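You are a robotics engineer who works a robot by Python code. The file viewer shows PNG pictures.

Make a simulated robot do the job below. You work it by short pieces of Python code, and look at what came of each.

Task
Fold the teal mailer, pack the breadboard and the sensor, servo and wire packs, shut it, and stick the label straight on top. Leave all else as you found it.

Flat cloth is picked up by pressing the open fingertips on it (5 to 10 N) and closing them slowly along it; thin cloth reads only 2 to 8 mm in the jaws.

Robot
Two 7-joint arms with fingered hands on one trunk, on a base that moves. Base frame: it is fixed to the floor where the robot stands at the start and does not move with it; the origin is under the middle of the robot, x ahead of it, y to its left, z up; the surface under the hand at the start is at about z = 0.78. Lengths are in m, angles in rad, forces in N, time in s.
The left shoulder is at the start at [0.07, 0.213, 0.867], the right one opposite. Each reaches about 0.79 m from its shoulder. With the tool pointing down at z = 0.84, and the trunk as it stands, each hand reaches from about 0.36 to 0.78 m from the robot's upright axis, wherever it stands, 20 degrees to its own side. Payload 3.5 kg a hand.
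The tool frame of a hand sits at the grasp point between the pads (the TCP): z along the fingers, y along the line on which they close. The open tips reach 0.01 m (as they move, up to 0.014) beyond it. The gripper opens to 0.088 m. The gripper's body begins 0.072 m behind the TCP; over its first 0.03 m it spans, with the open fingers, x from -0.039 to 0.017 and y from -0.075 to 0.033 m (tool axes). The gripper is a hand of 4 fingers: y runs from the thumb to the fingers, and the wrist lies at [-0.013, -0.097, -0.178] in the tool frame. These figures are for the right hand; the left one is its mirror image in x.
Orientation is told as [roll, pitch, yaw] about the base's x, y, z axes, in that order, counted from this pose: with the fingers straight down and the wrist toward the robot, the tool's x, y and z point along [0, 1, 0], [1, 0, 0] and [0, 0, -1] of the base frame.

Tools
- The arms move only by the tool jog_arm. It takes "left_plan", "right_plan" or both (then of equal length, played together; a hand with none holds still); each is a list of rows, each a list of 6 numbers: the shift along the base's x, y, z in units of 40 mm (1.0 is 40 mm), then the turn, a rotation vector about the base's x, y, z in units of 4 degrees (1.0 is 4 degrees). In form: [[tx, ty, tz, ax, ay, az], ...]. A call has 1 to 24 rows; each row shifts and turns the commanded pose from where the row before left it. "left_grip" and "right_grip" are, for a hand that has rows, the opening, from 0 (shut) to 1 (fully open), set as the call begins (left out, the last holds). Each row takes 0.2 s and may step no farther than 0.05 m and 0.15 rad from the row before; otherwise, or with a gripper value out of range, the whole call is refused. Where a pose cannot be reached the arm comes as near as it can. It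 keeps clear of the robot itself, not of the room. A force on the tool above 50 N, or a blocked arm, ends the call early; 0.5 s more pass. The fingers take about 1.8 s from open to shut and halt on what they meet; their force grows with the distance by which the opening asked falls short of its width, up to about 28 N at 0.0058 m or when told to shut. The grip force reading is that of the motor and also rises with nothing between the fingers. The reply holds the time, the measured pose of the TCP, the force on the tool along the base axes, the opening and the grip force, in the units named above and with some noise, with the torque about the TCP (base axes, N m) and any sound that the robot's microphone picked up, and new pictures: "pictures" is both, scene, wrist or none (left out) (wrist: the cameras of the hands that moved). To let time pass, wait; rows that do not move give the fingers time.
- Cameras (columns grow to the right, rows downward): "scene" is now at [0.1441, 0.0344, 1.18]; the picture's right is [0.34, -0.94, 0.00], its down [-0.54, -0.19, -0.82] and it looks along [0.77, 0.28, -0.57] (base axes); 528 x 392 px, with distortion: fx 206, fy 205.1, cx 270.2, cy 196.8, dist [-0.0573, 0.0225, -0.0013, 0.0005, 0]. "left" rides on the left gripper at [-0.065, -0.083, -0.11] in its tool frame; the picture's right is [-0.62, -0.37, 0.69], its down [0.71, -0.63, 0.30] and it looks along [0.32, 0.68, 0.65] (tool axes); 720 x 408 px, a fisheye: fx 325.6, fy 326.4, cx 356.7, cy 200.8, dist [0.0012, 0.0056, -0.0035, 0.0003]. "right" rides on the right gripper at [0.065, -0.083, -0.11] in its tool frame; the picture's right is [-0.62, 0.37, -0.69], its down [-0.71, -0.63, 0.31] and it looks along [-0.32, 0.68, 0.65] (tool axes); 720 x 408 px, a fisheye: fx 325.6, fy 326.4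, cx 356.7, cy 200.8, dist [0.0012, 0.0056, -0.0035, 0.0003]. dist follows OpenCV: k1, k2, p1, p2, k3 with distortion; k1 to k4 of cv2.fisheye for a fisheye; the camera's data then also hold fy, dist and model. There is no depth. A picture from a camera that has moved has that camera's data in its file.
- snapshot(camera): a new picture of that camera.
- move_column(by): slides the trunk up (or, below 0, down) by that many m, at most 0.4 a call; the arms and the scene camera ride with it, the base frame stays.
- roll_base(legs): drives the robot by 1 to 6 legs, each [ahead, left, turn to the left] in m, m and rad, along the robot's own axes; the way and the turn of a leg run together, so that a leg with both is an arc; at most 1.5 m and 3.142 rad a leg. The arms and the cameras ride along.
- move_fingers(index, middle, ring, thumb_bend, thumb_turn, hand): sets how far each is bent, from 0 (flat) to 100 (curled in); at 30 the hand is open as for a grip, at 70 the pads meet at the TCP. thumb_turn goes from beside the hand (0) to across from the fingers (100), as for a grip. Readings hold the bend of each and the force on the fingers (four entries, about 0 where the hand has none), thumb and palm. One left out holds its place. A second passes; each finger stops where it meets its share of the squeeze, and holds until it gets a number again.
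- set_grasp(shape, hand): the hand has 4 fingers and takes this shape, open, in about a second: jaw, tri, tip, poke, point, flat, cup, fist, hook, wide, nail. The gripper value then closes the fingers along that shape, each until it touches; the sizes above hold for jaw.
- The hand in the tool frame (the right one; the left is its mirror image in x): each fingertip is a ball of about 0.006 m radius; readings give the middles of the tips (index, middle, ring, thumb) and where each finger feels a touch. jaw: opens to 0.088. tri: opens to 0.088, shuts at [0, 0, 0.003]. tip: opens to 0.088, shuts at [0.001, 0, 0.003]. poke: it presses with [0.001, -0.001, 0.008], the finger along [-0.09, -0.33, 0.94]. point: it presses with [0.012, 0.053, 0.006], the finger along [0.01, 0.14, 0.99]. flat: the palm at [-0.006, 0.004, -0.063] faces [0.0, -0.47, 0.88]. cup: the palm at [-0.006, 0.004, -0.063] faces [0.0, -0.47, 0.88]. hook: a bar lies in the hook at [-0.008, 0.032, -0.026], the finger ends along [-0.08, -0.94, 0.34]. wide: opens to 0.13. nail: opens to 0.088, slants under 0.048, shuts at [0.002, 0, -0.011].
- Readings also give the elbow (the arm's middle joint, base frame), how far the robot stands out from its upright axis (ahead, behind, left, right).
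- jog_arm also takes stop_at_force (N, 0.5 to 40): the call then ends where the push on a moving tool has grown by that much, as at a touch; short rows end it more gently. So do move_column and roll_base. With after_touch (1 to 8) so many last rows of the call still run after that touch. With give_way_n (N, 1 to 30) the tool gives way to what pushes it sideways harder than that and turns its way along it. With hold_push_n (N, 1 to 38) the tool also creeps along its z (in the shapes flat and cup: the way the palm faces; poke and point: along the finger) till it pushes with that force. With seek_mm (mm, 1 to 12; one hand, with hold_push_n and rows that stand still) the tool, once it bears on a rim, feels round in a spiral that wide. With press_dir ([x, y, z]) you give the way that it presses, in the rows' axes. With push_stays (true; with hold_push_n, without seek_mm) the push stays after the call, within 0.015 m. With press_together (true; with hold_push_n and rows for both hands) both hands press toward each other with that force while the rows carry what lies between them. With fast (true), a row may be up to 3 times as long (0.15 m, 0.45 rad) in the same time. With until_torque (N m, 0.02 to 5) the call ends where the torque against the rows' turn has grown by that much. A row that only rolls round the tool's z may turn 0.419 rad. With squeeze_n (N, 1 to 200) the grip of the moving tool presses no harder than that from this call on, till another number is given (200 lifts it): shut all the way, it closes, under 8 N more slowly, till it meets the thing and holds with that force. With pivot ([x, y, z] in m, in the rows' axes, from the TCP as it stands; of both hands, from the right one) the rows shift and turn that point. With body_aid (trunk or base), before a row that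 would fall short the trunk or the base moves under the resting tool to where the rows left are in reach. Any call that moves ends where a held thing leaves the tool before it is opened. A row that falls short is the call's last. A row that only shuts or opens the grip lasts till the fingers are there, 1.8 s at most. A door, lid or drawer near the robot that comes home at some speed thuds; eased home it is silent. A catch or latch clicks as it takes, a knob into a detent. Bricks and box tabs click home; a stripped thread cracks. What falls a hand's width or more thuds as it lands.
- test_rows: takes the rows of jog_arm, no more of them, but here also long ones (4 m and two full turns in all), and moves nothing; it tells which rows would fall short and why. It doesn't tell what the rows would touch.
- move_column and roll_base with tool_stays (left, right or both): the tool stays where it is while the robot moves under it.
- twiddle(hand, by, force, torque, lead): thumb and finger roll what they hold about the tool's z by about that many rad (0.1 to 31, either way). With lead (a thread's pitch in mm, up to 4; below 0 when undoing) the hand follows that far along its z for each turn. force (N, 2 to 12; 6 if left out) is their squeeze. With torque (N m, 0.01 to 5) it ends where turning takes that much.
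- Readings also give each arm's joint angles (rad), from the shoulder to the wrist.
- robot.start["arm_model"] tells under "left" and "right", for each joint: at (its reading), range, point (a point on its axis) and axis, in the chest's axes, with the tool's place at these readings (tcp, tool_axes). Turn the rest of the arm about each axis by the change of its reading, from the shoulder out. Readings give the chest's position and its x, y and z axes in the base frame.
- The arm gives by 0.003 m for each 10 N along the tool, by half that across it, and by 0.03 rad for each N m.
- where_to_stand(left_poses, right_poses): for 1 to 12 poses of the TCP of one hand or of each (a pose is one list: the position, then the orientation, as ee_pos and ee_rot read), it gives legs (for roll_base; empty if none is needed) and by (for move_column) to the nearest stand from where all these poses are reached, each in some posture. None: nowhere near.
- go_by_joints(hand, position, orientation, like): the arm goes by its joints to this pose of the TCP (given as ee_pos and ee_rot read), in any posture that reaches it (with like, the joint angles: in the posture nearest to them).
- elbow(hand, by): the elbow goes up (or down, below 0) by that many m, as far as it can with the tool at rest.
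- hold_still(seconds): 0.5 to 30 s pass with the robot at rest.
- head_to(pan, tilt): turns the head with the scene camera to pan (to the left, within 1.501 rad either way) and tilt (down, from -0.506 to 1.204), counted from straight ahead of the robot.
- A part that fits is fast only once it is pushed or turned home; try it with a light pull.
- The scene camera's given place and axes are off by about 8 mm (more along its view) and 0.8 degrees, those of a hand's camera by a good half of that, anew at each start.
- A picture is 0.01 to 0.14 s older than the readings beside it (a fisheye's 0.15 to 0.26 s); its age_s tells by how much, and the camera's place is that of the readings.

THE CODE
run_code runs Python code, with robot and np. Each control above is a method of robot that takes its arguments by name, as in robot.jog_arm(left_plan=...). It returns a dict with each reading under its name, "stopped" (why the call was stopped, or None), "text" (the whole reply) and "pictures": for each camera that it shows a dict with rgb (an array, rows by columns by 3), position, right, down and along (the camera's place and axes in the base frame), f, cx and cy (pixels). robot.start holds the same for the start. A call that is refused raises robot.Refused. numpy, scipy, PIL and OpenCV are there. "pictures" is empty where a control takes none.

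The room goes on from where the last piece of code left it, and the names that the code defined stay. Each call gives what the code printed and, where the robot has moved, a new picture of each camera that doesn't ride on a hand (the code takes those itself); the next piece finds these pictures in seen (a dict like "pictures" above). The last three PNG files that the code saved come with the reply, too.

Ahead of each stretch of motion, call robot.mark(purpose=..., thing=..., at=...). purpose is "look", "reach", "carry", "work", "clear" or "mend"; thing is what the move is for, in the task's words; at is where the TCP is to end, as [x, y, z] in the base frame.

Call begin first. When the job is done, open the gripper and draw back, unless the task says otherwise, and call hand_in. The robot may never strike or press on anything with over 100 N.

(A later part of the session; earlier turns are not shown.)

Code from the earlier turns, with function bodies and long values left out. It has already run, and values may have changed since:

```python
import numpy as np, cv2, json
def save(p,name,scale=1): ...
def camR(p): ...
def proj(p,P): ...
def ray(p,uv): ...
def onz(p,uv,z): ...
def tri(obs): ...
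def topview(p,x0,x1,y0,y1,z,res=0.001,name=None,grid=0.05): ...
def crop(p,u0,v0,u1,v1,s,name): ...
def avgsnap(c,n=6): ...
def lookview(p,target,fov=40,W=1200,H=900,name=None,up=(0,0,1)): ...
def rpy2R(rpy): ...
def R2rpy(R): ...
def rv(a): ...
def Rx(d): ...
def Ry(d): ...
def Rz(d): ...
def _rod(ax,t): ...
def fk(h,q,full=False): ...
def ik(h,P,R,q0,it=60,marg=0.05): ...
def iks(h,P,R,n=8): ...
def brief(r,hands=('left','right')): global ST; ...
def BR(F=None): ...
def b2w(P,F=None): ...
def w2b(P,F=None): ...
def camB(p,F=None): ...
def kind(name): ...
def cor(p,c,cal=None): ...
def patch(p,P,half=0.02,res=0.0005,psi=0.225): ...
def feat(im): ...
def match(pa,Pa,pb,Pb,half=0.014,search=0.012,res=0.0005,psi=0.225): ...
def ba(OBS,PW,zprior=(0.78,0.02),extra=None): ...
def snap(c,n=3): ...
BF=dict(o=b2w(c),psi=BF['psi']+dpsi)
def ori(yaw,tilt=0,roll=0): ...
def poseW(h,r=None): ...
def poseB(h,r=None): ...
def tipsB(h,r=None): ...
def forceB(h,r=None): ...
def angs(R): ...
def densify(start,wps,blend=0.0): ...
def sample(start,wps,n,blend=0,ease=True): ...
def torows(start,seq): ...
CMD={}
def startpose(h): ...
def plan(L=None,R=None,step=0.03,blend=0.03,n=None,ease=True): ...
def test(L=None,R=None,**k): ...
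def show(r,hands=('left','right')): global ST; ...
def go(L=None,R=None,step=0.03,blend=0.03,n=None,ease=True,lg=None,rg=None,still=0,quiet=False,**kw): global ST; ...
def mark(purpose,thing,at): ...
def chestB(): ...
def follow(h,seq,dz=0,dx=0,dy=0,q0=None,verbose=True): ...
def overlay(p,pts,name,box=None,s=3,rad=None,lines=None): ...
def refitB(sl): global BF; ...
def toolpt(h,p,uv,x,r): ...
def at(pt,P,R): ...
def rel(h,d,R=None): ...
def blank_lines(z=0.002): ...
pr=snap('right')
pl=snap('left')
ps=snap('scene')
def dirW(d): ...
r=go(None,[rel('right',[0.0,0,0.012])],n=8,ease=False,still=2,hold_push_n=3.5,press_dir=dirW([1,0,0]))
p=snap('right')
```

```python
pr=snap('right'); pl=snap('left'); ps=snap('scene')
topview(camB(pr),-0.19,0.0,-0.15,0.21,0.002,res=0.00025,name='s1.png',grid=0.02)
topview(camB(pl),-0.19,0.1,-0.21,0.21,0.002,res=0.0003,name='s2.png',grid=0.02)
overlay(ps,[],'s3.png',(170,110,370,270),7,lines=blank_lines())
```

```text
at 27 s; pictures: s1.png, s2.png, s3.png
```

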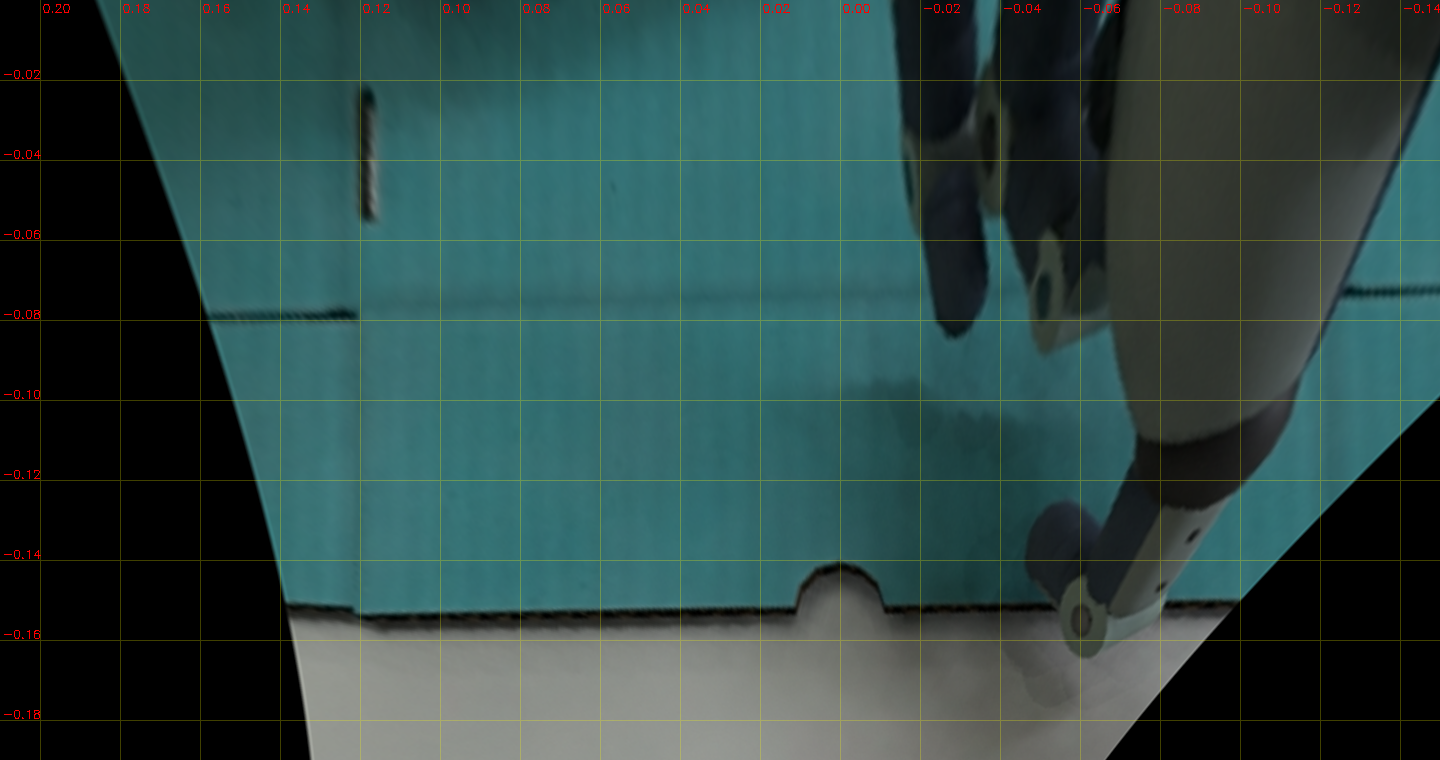

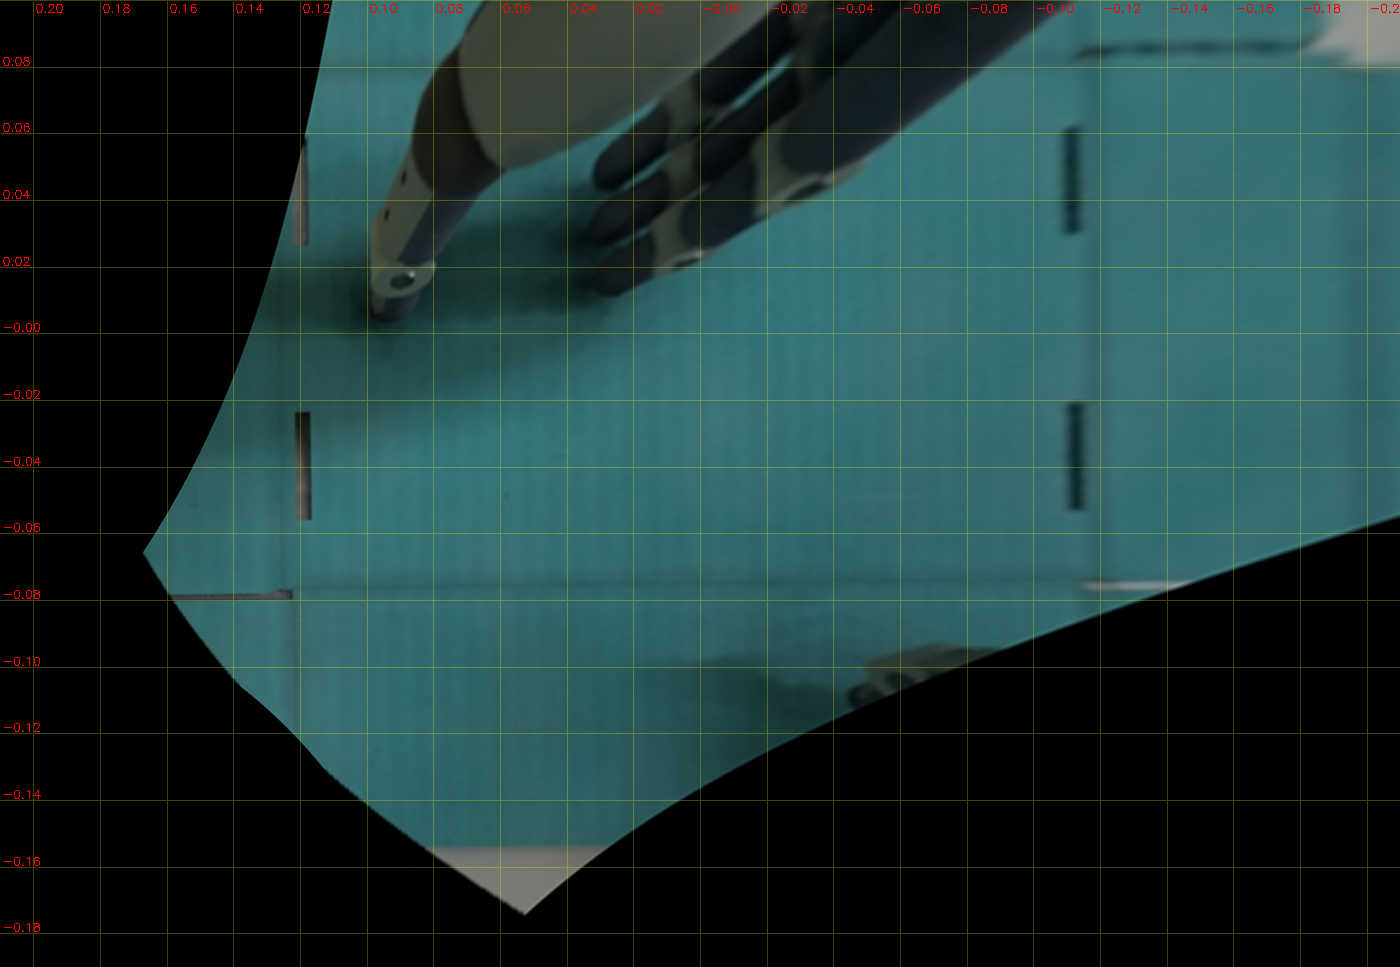

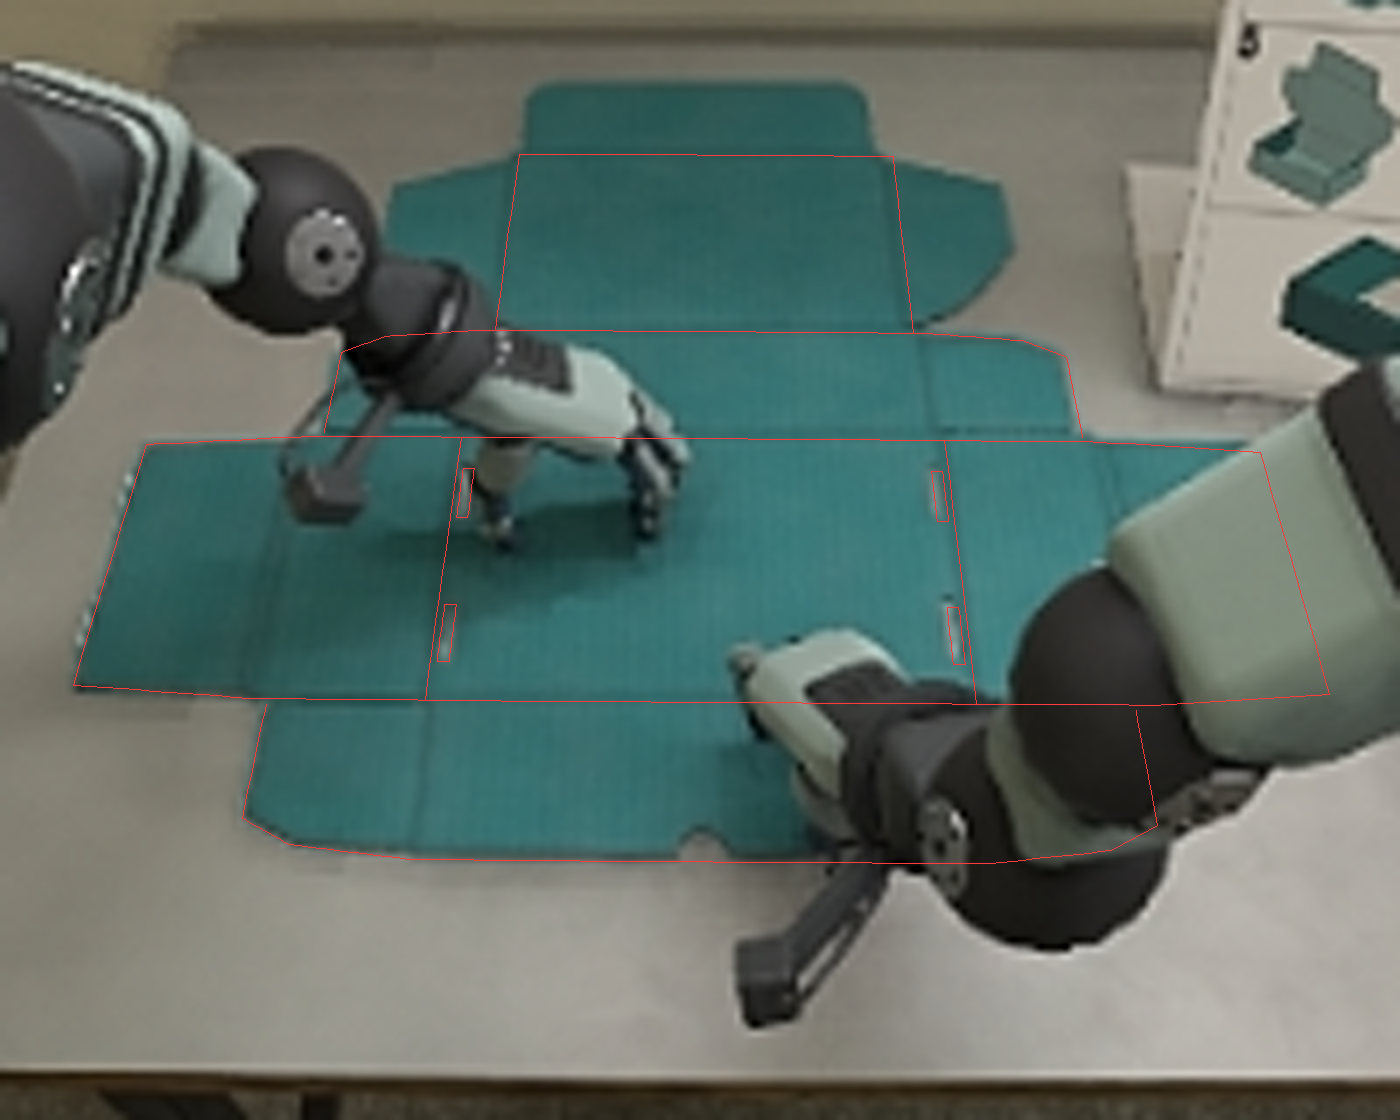

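```python
def shiftB(dx,dy,dpsi_deg=0,dz=0):
    global BF
    BF=dict(o=b2w([dx,dy,dz]),psi=BF['psi']+np.radians(dpsi_deg))
shiftB(0.0045,0.001,0.75,0.002)     # Z=0: top of the floor panel
TH=np.array(ST['right_fingertips'][3])
Rs=ori(20,6)
mark('mend','front wall of the mailer',at(TH,[-0.168,0.03,0.005],Rs)[0])
r=go([rel('left',[0,0,0])],n=1,still=3,hold_push_n=18,push_stays=True)
r=go(None,[at(TH,[-0.172,0.0,0.02],Rs),at(TH,[-0.170,0.03,0.008],Rs)],step=0.018)
r=go(None,[rel('right',[0.006,0,-0.002])],n=4,ease=False,still=3,hold_push_n=2,press_dir=[0,0,-1]); print(tipsB('right')[[0,3]])
r=go(None,[rel('right',[0,0,0])],n=1,still=5,hold_push_n=7,press_dir=dirW([1,0,-0.15])); print(tipsB('right')[[0,3]],forceB('left'))
p=snap('right'); overlay(p,b2w(tipsB('right')),'s1.png',(200,180,460,408),5,0.006,lines=blank_lines(0))
```

```text
t=27.6 stopped=None
  left [0.0109 0.0578 0.0104] [-80.7   0.2   0.5] F [-1.6 -0.  18.7] w 0.0524 ff [0.0, 9.2, 0.1, 0.1, 9.2, 0.0] elb [-0.2   0.17  0.35]
  >> left_touch: [-, [0.0071, 0.0316, 0.0102], -, [-0.0041, -0.0383, 0.0093]]
  >> left joints allow a turn about the tool's z of: [0.349, -0.524]
t=29.8 stopped=None
  right [-0.1419  0.0382 -0.0007] [20.1  5.8  0.2] F [0.7 0.5 0.4] w 0.0404 ff [0.0, 0.0, 0.0, 0.0, 0.1, 0.0] elb [-0.24 -0.14  0.41]
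  >> left_touch: [[-0.0078, 0.0323, 0.0098], [0.0065, 0.036, 0.0098], -, -]
  >> right joints allow a turn about the tool's z of: [0.349, -2.793]
t=31.8 stopped=None
  right [-0.137   0.038  -0.0054] [20.1  5.7  0.2] F [-1.7 -0.8  3.4] w 0.0404 ff [0.0, 0.0, 0.0, 0.1, 4.0, 0.0] elb [-0.23 -0.14  0.41]
  >> left_touch: [[-0.0084, 0.035, 0.0096], [0.0078, 0.0308, 0.0095], -, [-0.0028, -0.0359, 0.0094]]
  >> right_touch: [-, -, -, [-0.0006, -0.0274, -0.0065]]
  >> right joints allow a turn about the tool's z of: [0.349, -2.793]
[[-0.1146  0.0479  0.0081]
 [-0.1627  0.0297  0.0039]]
t=33.3 stopped=None
  right [-0.1341  0.0393 -0.0052] [20.1  5.6  0.2] F [-6.8 -1.2  5.5] w 0.0409 ff [0.0, 0.1, 0.1, 0.1, 11.9, 0.0] elb [-0.23 -0.14  0.41]
  >> left_touch: [[-0.0073, 0.0346, 0.0098], [0.0075, 0.03, 0.0101], -, [-0.0029, -0.0354, 0.0095]]
  >> right_touch: [-, -, -, [-0.0008, -0.0242, -0.006]]
  >> right joints allow a turn about the tool's z of: [0.524, -2.793]
[[-0.1116  0.0491  0.0083]
 [-0.1616  0.0297  0.0028]] [ 1.0898  0.2495 16.5   ]
at 33 s; pictures: scene, s1.png
```

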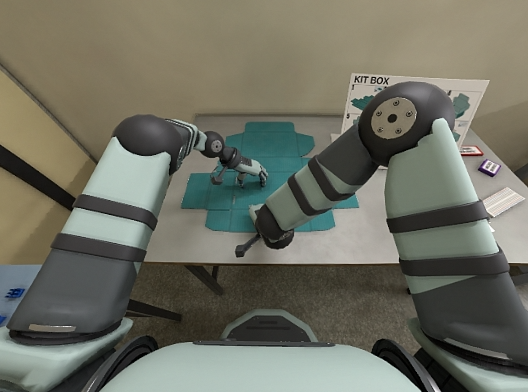

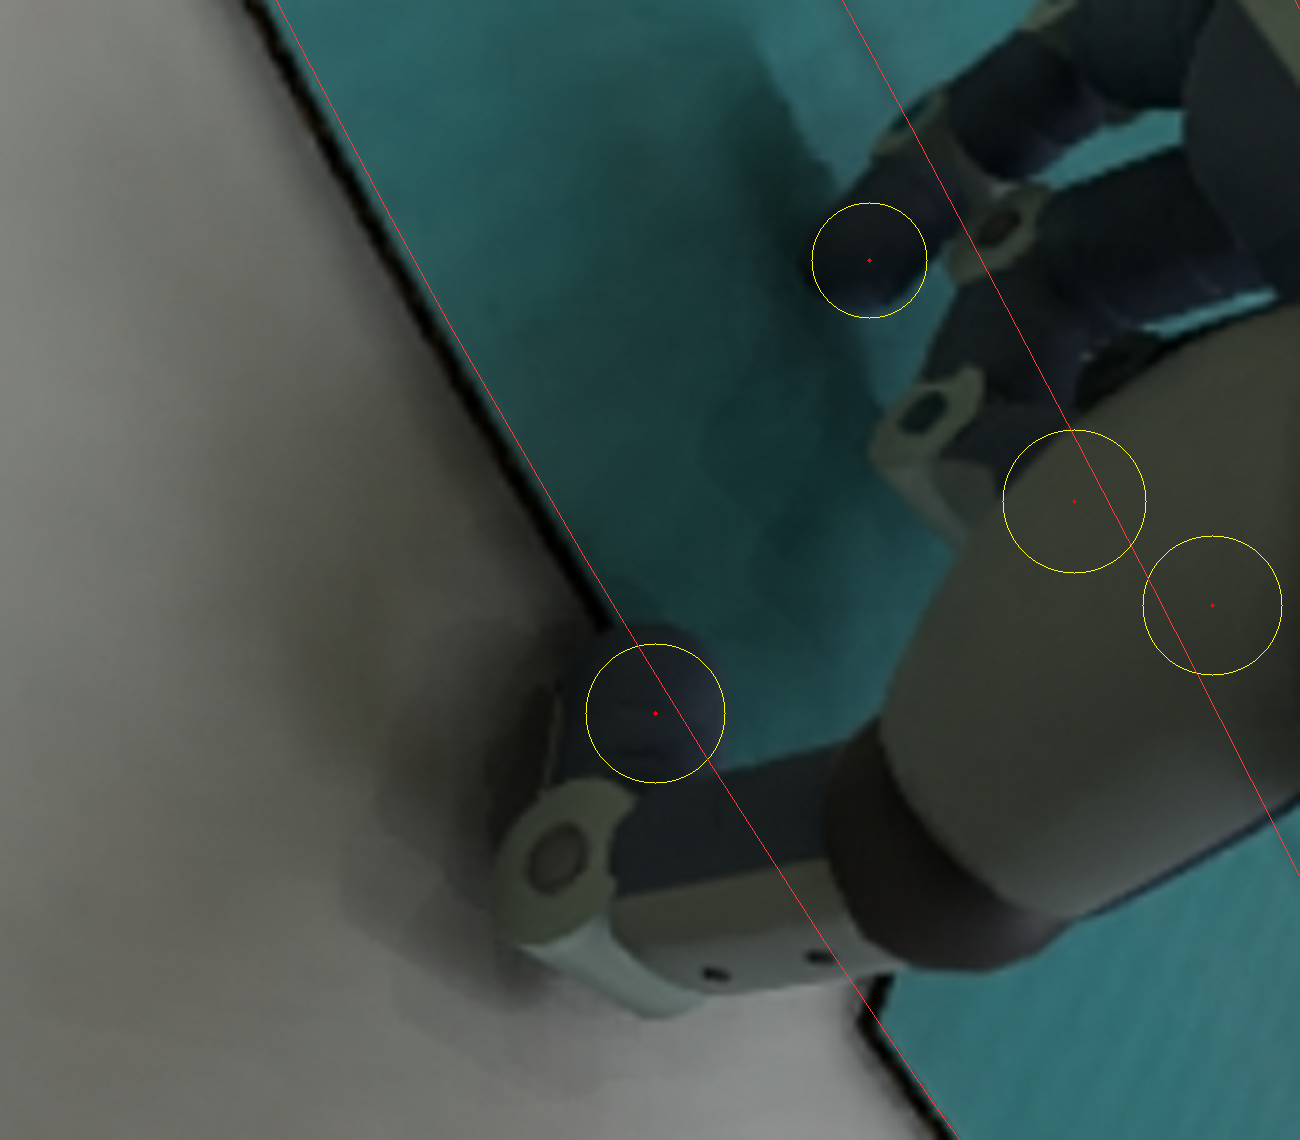

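```python
def runrows(h,seq,**kw):
    global ST
    st=startpose(h); r=robot.jog_arm(**{h+'_plan':torows(st,seq)},**kw); CMD.pop(h,None)
    if not(r['stopped'] or 'hold_push_n' in kw): CMD[h]=(b2w(seq[-1][0]),BR()@seq[-1][1])
    show(r,[h]); return r
P0,Rc=startpose('right'); rr=0.078
seq=[(P0+[0.0003*k,0,0.0007*k],Rc) for k in (1,2,3)]
for th in [2,5,9,14,20,26,32,38,42,45]:
    t=np.radians(th); seq.append((P0+[0.001+rr*(1-np.cos(t)),0,0.002+rr*np.sin(t)],Rc))
mark('work','front wall of the mailer',seq[-1][0])
r=runrows('right',seq,hold_push_n=7,press_dir=dirW([1,0,-0.25])); print(tipsB('right')[[0,3]],forceB('left'))
p=snap('right',1); save(p,'s1.png',2)
```

```text
t=36.4 stopped=None
  right [-0.1125  0.038   0.0495] [20.2  5.8  0.1] F [-1.1 -0.9 -3.4] w 0.0414 ff [0.0, 0.0, 0.0, 0.1, 3.9, 0.1] elb [-0.25 -0.17  0.45]
  >> left_touch: [[-0.0093, 0.0348, 0.0105], [0.0075, 0.0327, 0.0098], -, [-0.0038, -0.0384, 0.0099]]
  >> right_touch: [-, -, -, [-0.0001, -0.0209, -0.0058]]
  >> right joints allow a turn about the tool's z of: [0.524, -2.793]
[[-0.0901  0.0479  0.0631]
 [-0.1378  0.0314  0.06  ]] [ 1.5677  1.3683 16.6   ]
at 36 s; pictures: scene, s1.png
```

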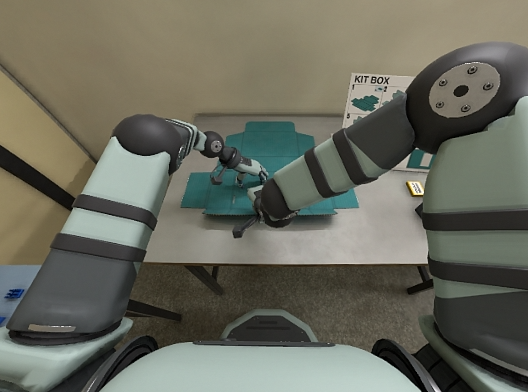

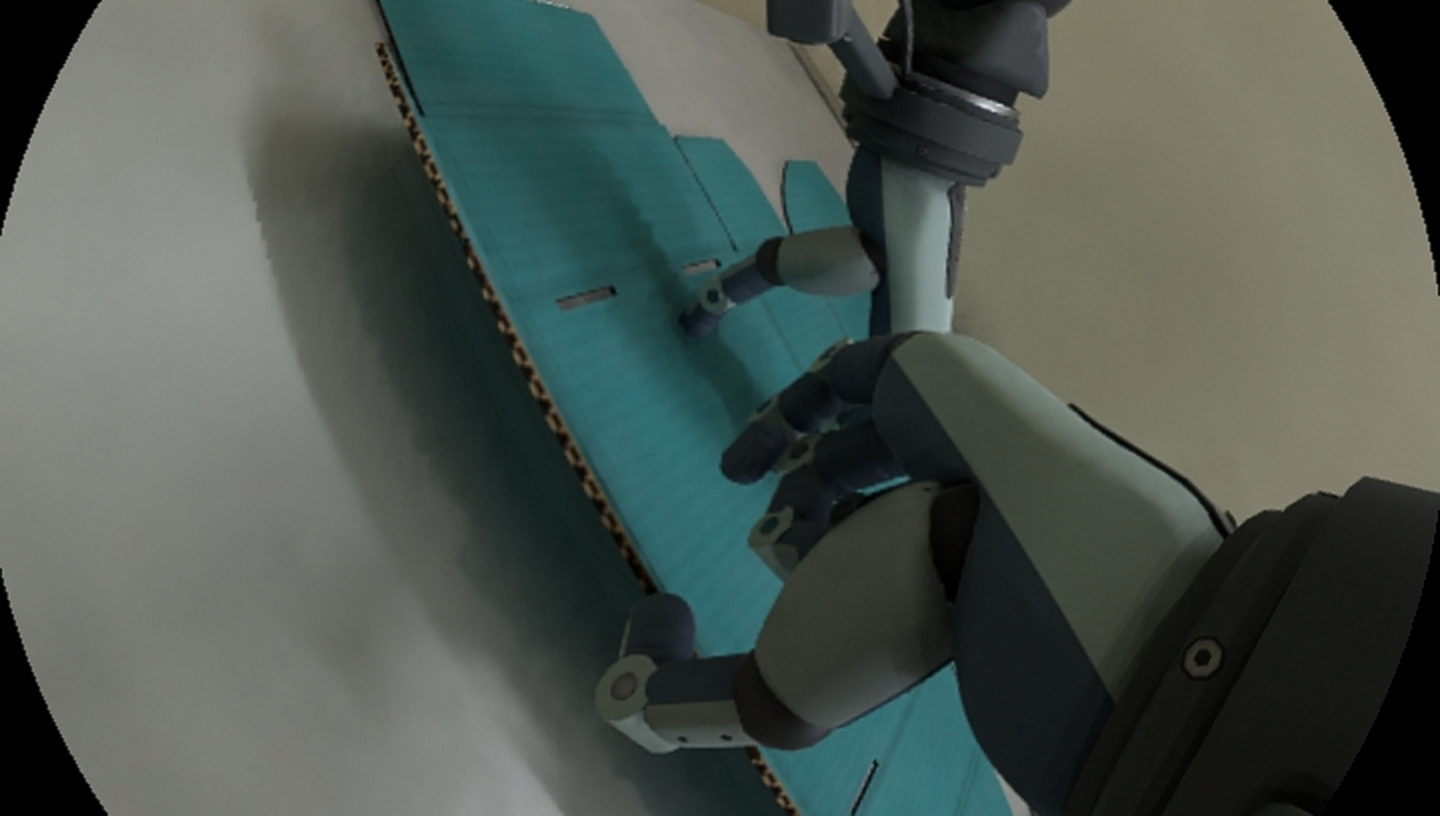

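```python
def arcF(th,r,y,cx=-0.081): t=np.radians(th); return np.array([cx-r*np.cos(t),y,-0.001+r*np.sin(t)])
mark('work','front wall of the mailer',at(TH,arcF(27,0.082,0.03),Rc)[0])
r=go(None,[at(TH,arcF(t,0.0825,0.031),Rc) for t in (40,33,27)],n=5,blend=0,still=3); print(tipsB('right')[[0,3]],forceB('left'))
pr=snap('right'); pl=snap('left')
def wall_lines(side,th,ys=(-0.121,0.121),H=0.078,a=0.079):
    t=np.radians(th); x=side*(a+H*np.cos(t)); z=H*np.sin(t)
    return [(b2w([x,ys[0],z]),b2w([x,ys[1],z]))]
shiftB(-0.002,0,0)
overlay(pr,[],'s1.png',s=2,lines=sum([wall_lines(-1,t) for t in (10,20,30,40)],[])+blank_lines(0))
overlay(pl,[],'s2.png',s=2,lines=sum([wall_lines(-1,t) for t in (10,20,30,40)],[])+blank_lines(0))
```

```text
t=38.2 stopped=None
  right [-0.1267  0.0394  0.0285] [20.1  5.8  0.1] F [-0.4 -0.2  0.1] w 0.0405 ff [0.0, 0.0, 0.1, 0.0, 0.1, 0.0] elb [-0.25 -0.15  0.44]
  >> left_touch: [-, [0.0074, 0.0327, 0.01], -, [-0.0037, -0.0383, 0.0087]]
  >> right joints allow a turn about the tool's z of: [0.524, -2.793]
[[-0.1043  0.0493  0.0421]
 [-0.1531  0.031   0.0361]] [ 1.7175  0.7144 17.3   ]
at 38 s; pictures: scene, s1.png, s2.png
```

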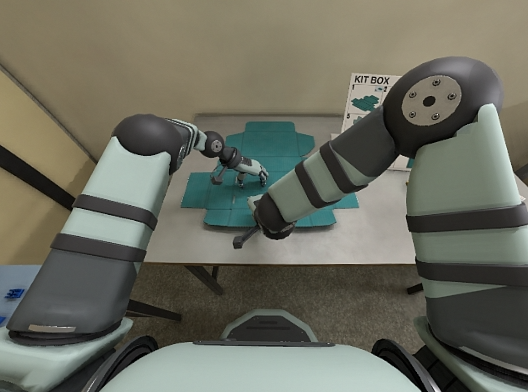

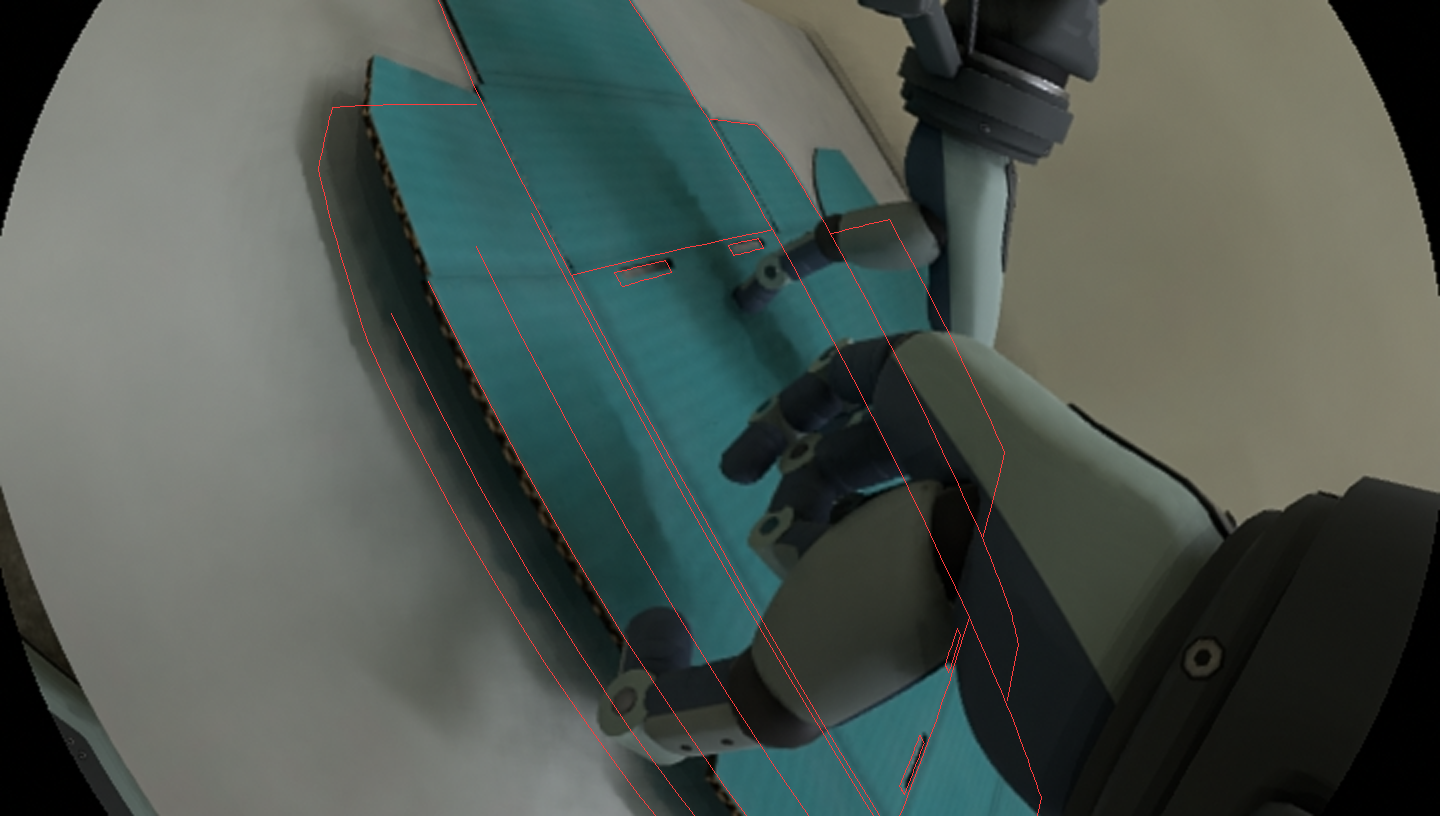

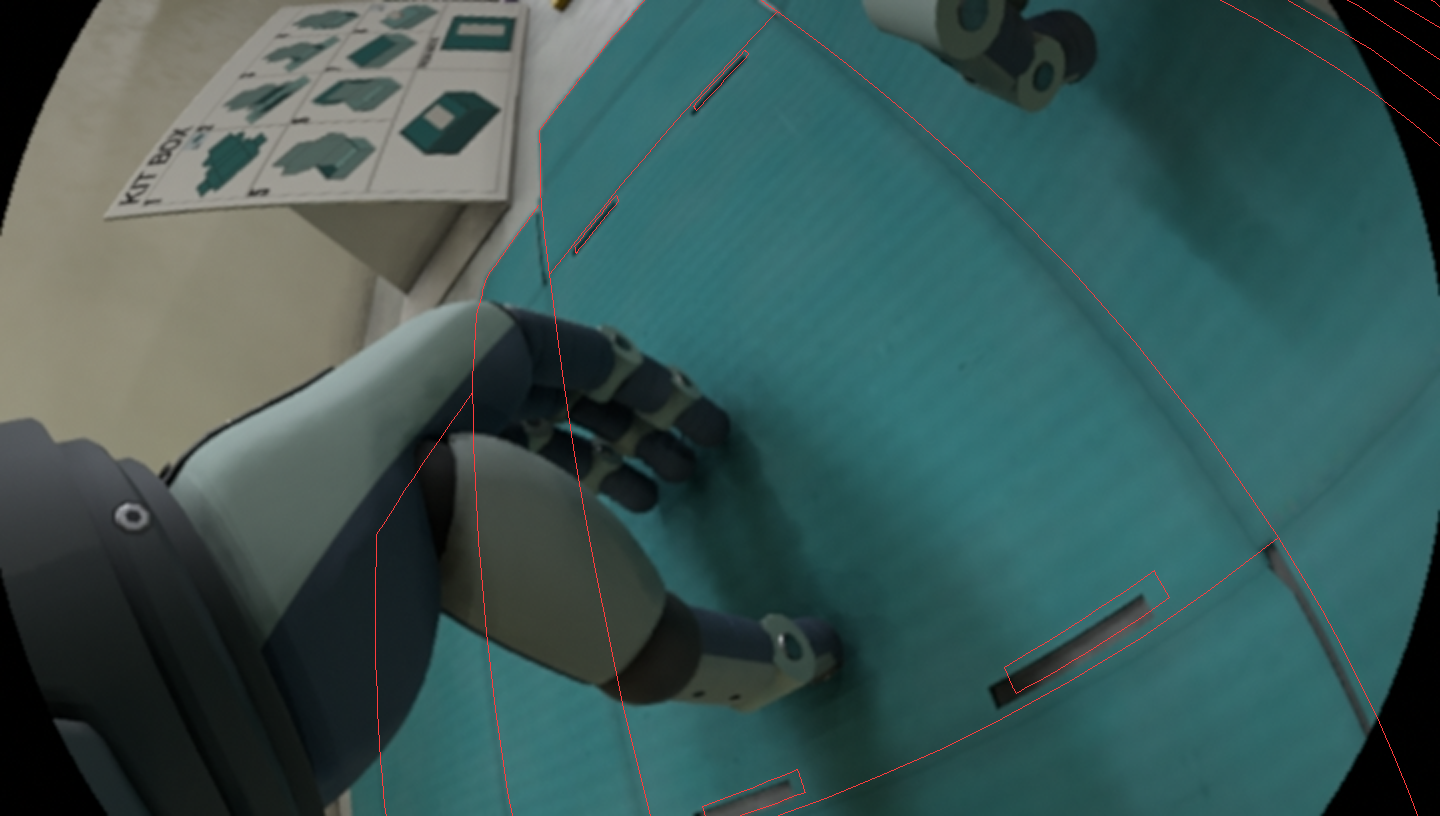

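```python
shiftB(0.002,0,0)
Rf=ori(25,18); y=-0.055
def arcF(th,r,y,cx=-0.079): t=np.radians(th); return np.array([cx-r*np.cos(t),y,-0.001+r*np.sin(t)])
W1=[at(TH,[-0.170,0.0,0.036],ori(23,12)),at(TH,[-0.171,y+0.01,0.018],Rf),at(TH,[-0.166,y,0.012],Rf),at(TH,arcF(11,0.069,y),Rf)]
W2=[at(TH,arcF(t,0.069,y),Rf) for t in np.arange(20,113,10.2)]
test(None,W1+W2,step=0.012,blend=0)
```

```text
20 rows: every row is in reach
right fingertips at the last pose, as now bent (base frame): [[0.664, 0.617, 0.863], [0.641, 0.587, 0.88], [0.645, 0.574, 0.886], [0.624, 0.586, 0.846]]
at 38 s; pictures: scene
```

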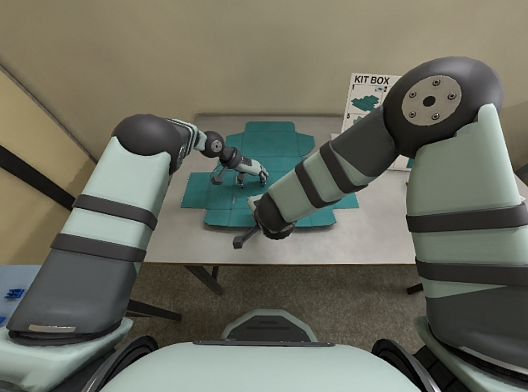

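```python
mark('reach','front wall of the mailer',W1[-1][0])
r=go(None,W1,step=0.014,blend=0.008); print(tipsB('right')[[0,3]])
mark('work','front wall of the mailer',W2[-1][0])
r=go(None,W2,step=0.011,blend=0,still=2); print(tipsB('right')[[0,3]],forceB('left'))
pr=snap('right',2)
overlay(pr,[],'s1.png',s=2,lines=sum([wall_lines(-1,t) for t in (100,110,120,130)],[])+blank_lines(0))
```

```text
t=40.5 stopped=None
  right [-0.1189 -0.0441  0.0115] [24.8 18.2 -0.1] F [-0.   0.2  0.6] w 0.0405 ff [0.0, 0.0, 0.0, 0.1, 0.6, 0.0] elb [-0.23 -0.27  0.4 ]
  >> left_touch: [[-0.0075, 0.0345, 0.0099], [0.0064, 0.0332, 0.0101], -, [-0.0023, -0.0386, 0.0088]]
  >> right_touch: [-, -, -, [-0.0001, -0.0225, -0.016]]
  >> right joints allow a turn about the tool's z of: [0.0, 0.0]
[[-0.1006 -0.0338  0.03  ]
 [-0.1454 -0.055   0.013 ]]
t=43.8 stopped=None
  right [-0.026  -0.0445  0.0642] [24.6 18.3  0.1] F [-2.5 -0.8  1.5] w 0.0415 ff [0.0, 0.0, 0.0, 0.1, 2.7, 0.0] elb [-0.25 -0.28  0.43]
  >> left_touch: [-, [0.0077, 0.0318, 0.0104], -, [-0.0032, -0.0372, 0.0097]]
  >> right_touch: [-, -, -, [0.0012, -0.0218, -0.0048]]
  >> right joints allow a turn about the tool's z of: [2.443, -2.967]
[[-0.0076 -0.0343  0.0827]
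 [-0.0533 -0.0526  0.0677]] [ 1.5967  0.6408 17.6   ]
at 44 s; pictures: scene, s1.png
```

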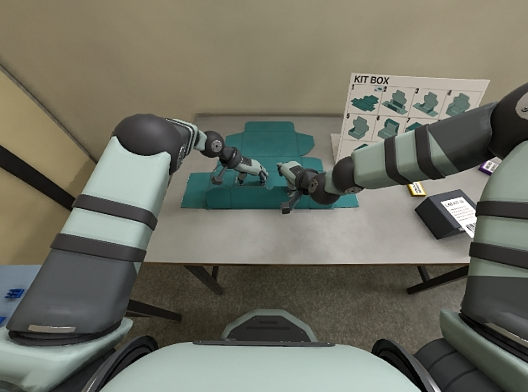

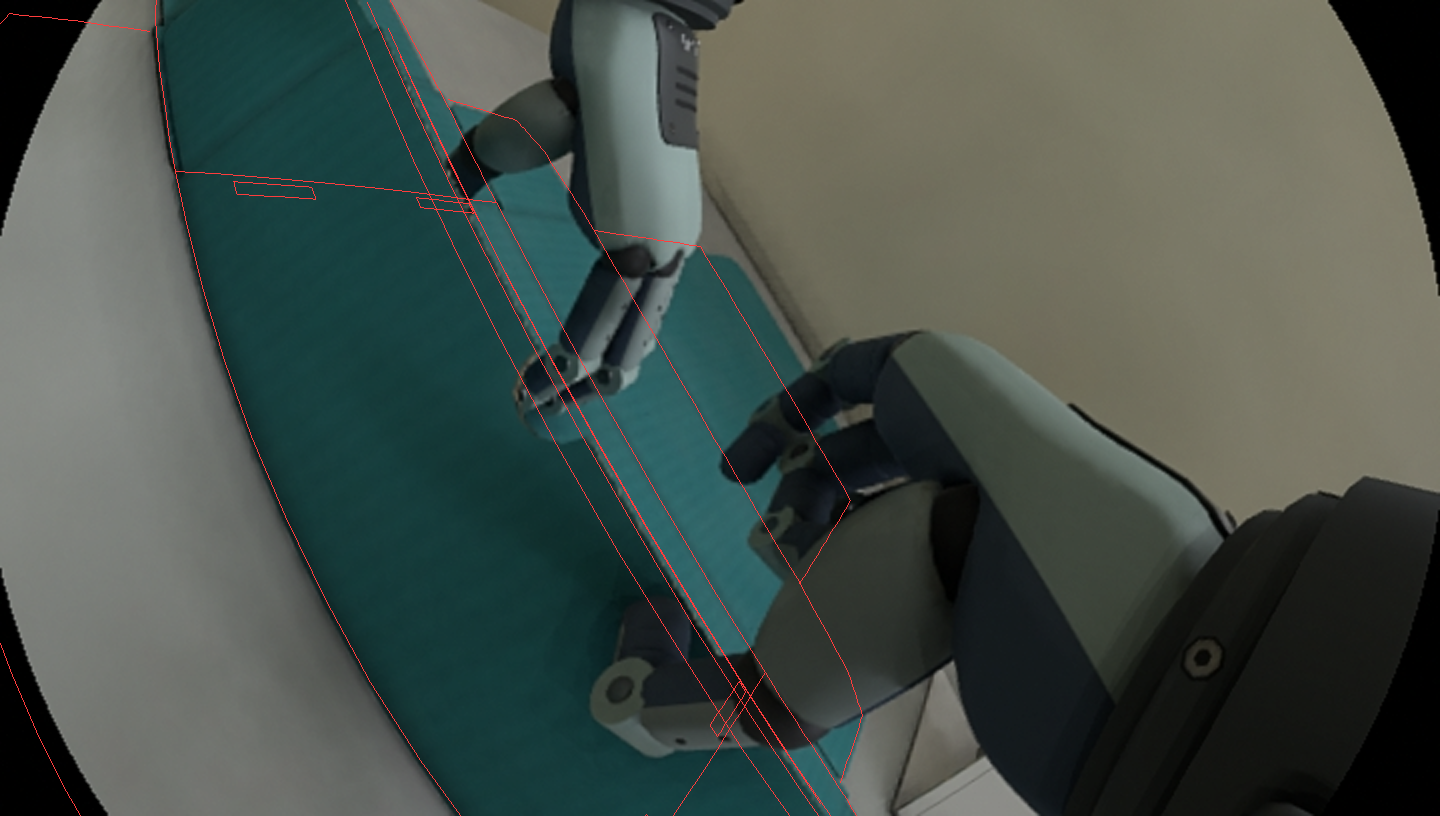

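```python
W=[at(TH,[-0.075,-0.06,0.068],Rf),at(TH,[-0.108,-0.09,0.066],Rf)]
mark('clear','front wall of the mailer',W[-1][0])
r=go(None,W,step=0.012,blend=0.01,still=2); print(tipsB('right')[[0,3]],forceB('left'))
pr=snap('right',2); pl=snap('left',2)
overlay(pr,[],'s1.png',s=2,lines=sum([wall_lines(-1,t) for t in (70,80,90,100)],[]))
overlay(pl,[],'s2.png',s=2,lines=sum([wall_lines(-1,t) for t in (70,80,90,100)],[])+blank_lines(0))
```

```text
t=45.9 stopped=None
  right [-0.08   -0.079   0.0658] [24.7 18.2 -0. ] F [-0.7 -0.3  1.5] w 0.0416 ff [0.0, 0.0, 0.0, 0.1, 0.8, 0.0] elb [-0.27 -0.32  0.44]
  >> left_touch: [[-0.0077, 0.0344, 0.0097], [0.0072, 0.0307, 0.0102], -, [-0.0036, -0.0362, 0.0096]]
  >> right_touch: [-, -, -, [0.0003, -0.0227, -0.0049]]
  >> right joints allow a turn about the tool's z of: [0.0, -2.967]
[[-0.0616 -0.0688  0.0843]
 [-0.1091 -0.0877  0.0687]] [ 2.0668 -0.8114 17.1   ]
at 46 s; pictures: scene, s1.png, s2.png
```

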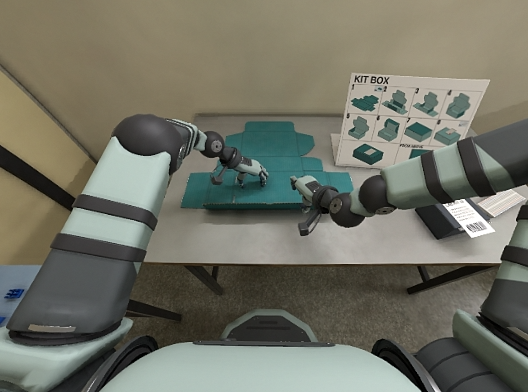

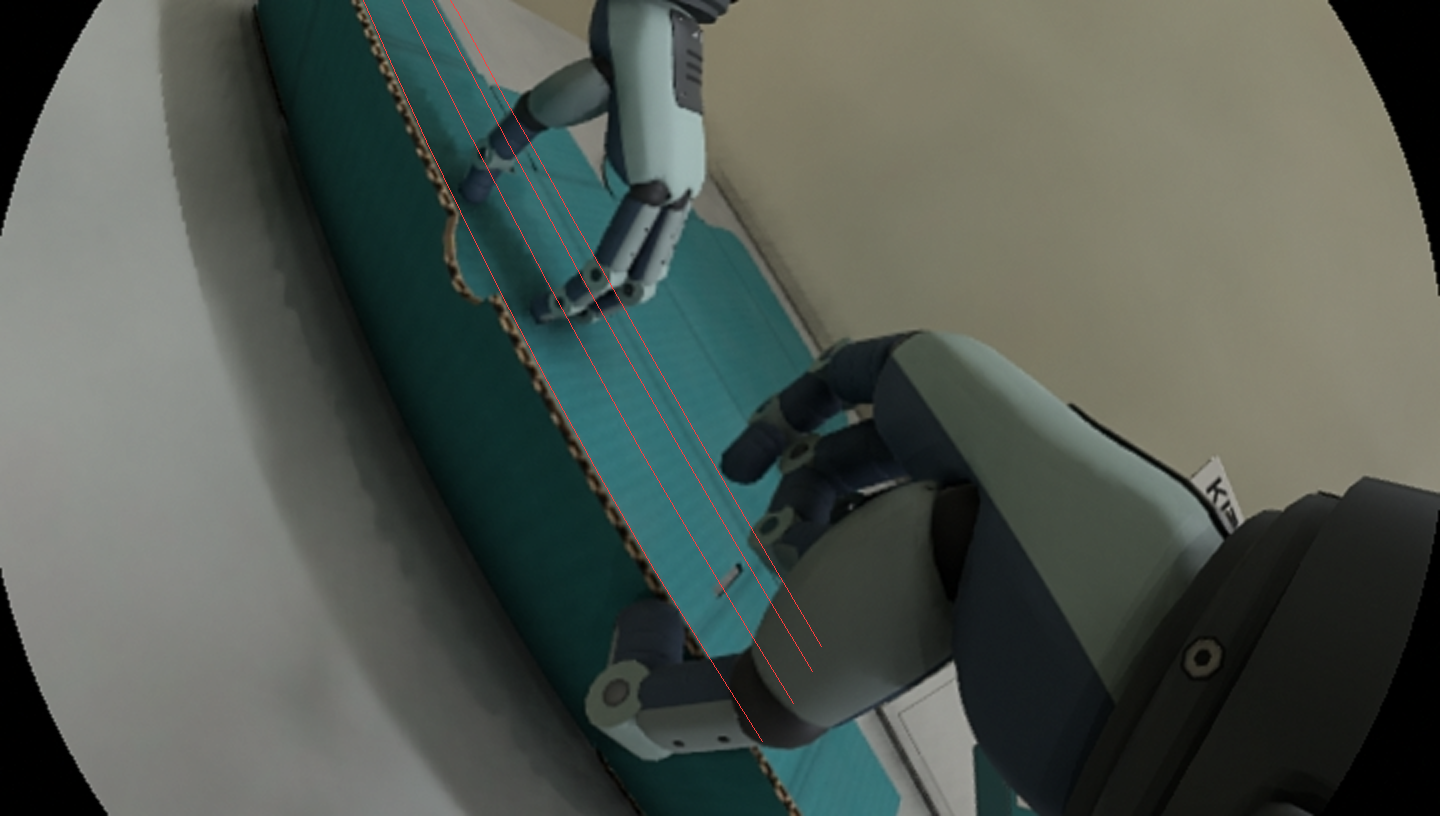

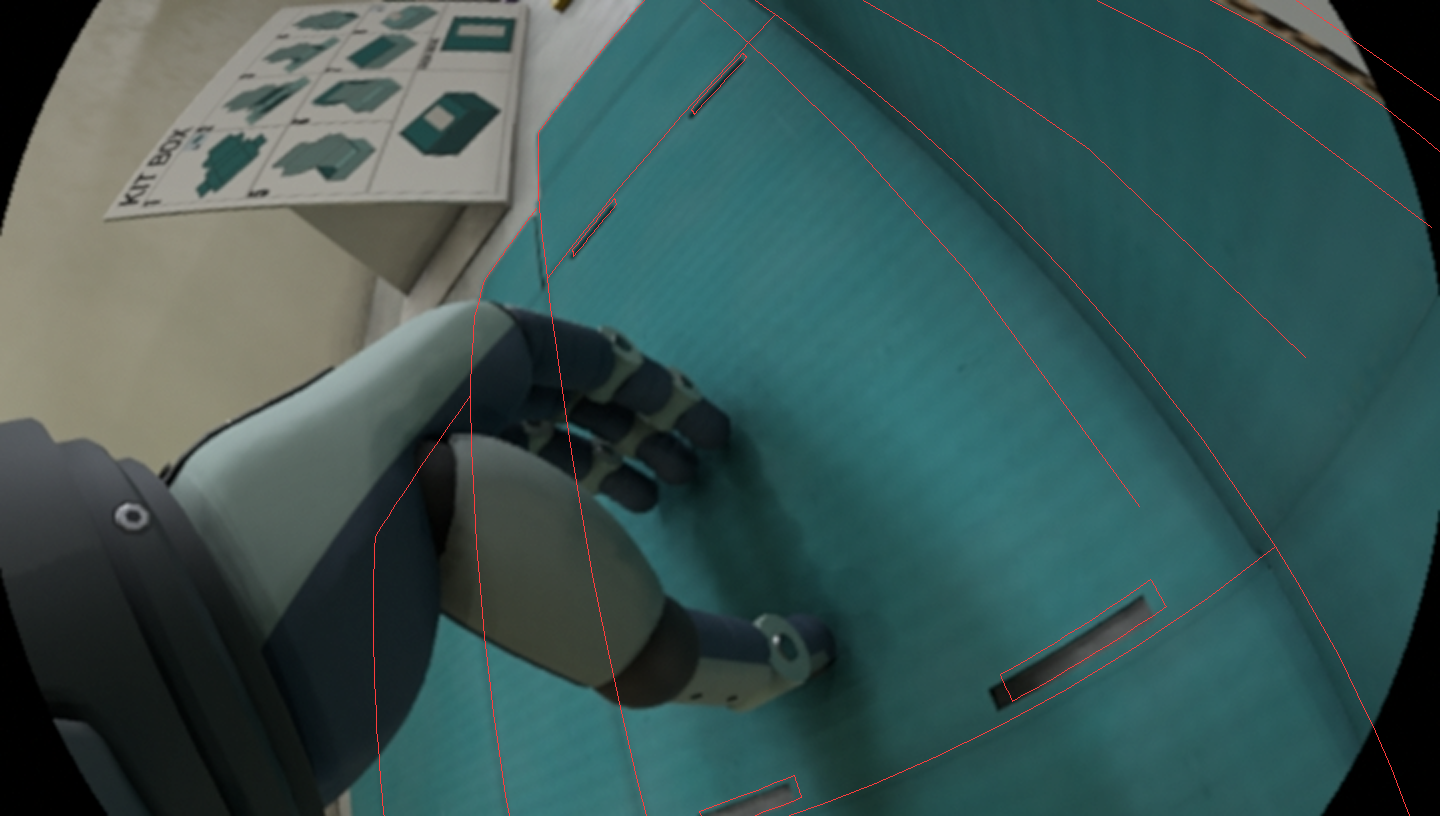

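```python
for k in range(3):
    r=robot.hold_still(seconds=1.5); ST=r; print(r['time_s'],forceB('right'),r['right_finger forces'],forceB('left'))
```

```text
47.4 [-2.0379  0.084  -0.4   ] [0.0, 0.0, 0.0, 0.0, 1.0, 0.1] [ 1.2186 -0.9138 18.4   ]
48.9 [-0.8299  0.8193  0.2   ] [0.1, 0.0, 0.0, 0.0, 0.4, 0.0] [ 2.768  -0.4673 18.4   ]
50.4 [-0.801   0.0919 -0.1   ] [0.0, 0.0, 0.0, 0.0, 0.7, 0.0] [ 1.9171 -0.1575 17.5   ]
at 50 s; pictures: scene
```

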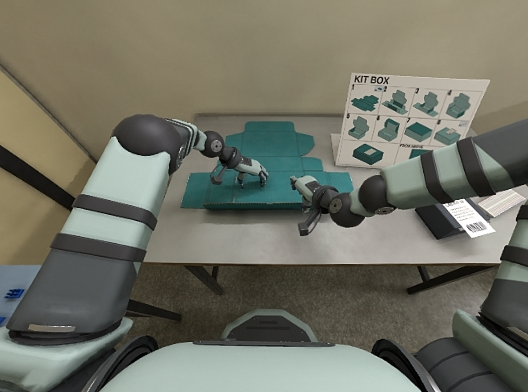

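```python
W=[at(TH,arcF(t,0.072,-0.09),Rf) for t in (56,48,38)]
mark('clear','front wall of the mailer',W[-1][0])
r=go(None,W,step=0.008,blend=0,still=2); print(tipsB('right')[[0,3]],forceB('left'))
pr=snap('right',2); pl=snap('left',2)
overlay(pr,[],'s1.png',s=2,lines=sum([wall_lines(-1,t) for t in (40,50,60,70)],[]))
```

```text
t=51.9 stopped=None
  right [-0.1076 -0.079   0.0424] [24.7 18.2  0.1] F [-1.3 -1.  -0.6] w 0.0406 ff [0.0, 0.0, 0.0, 0.0, 0.1, 0.0] elb [-0.26 -0.32  0.42]
  >> left_touch: [-, [0.0077, 0.0322, 0.0105], -, [-0.0033, -0.0371, 0.0096]]
  >> right joints allow a turn about the tool's z of: [0.0, -2.967]
[[-0.0892 -0.0688  0.0609]
 [-0.1347 -0.0907  0.0453]] [ 0.8246  0.0053 18.2   ]
at 52 s; pictures: scene, s1.png
```

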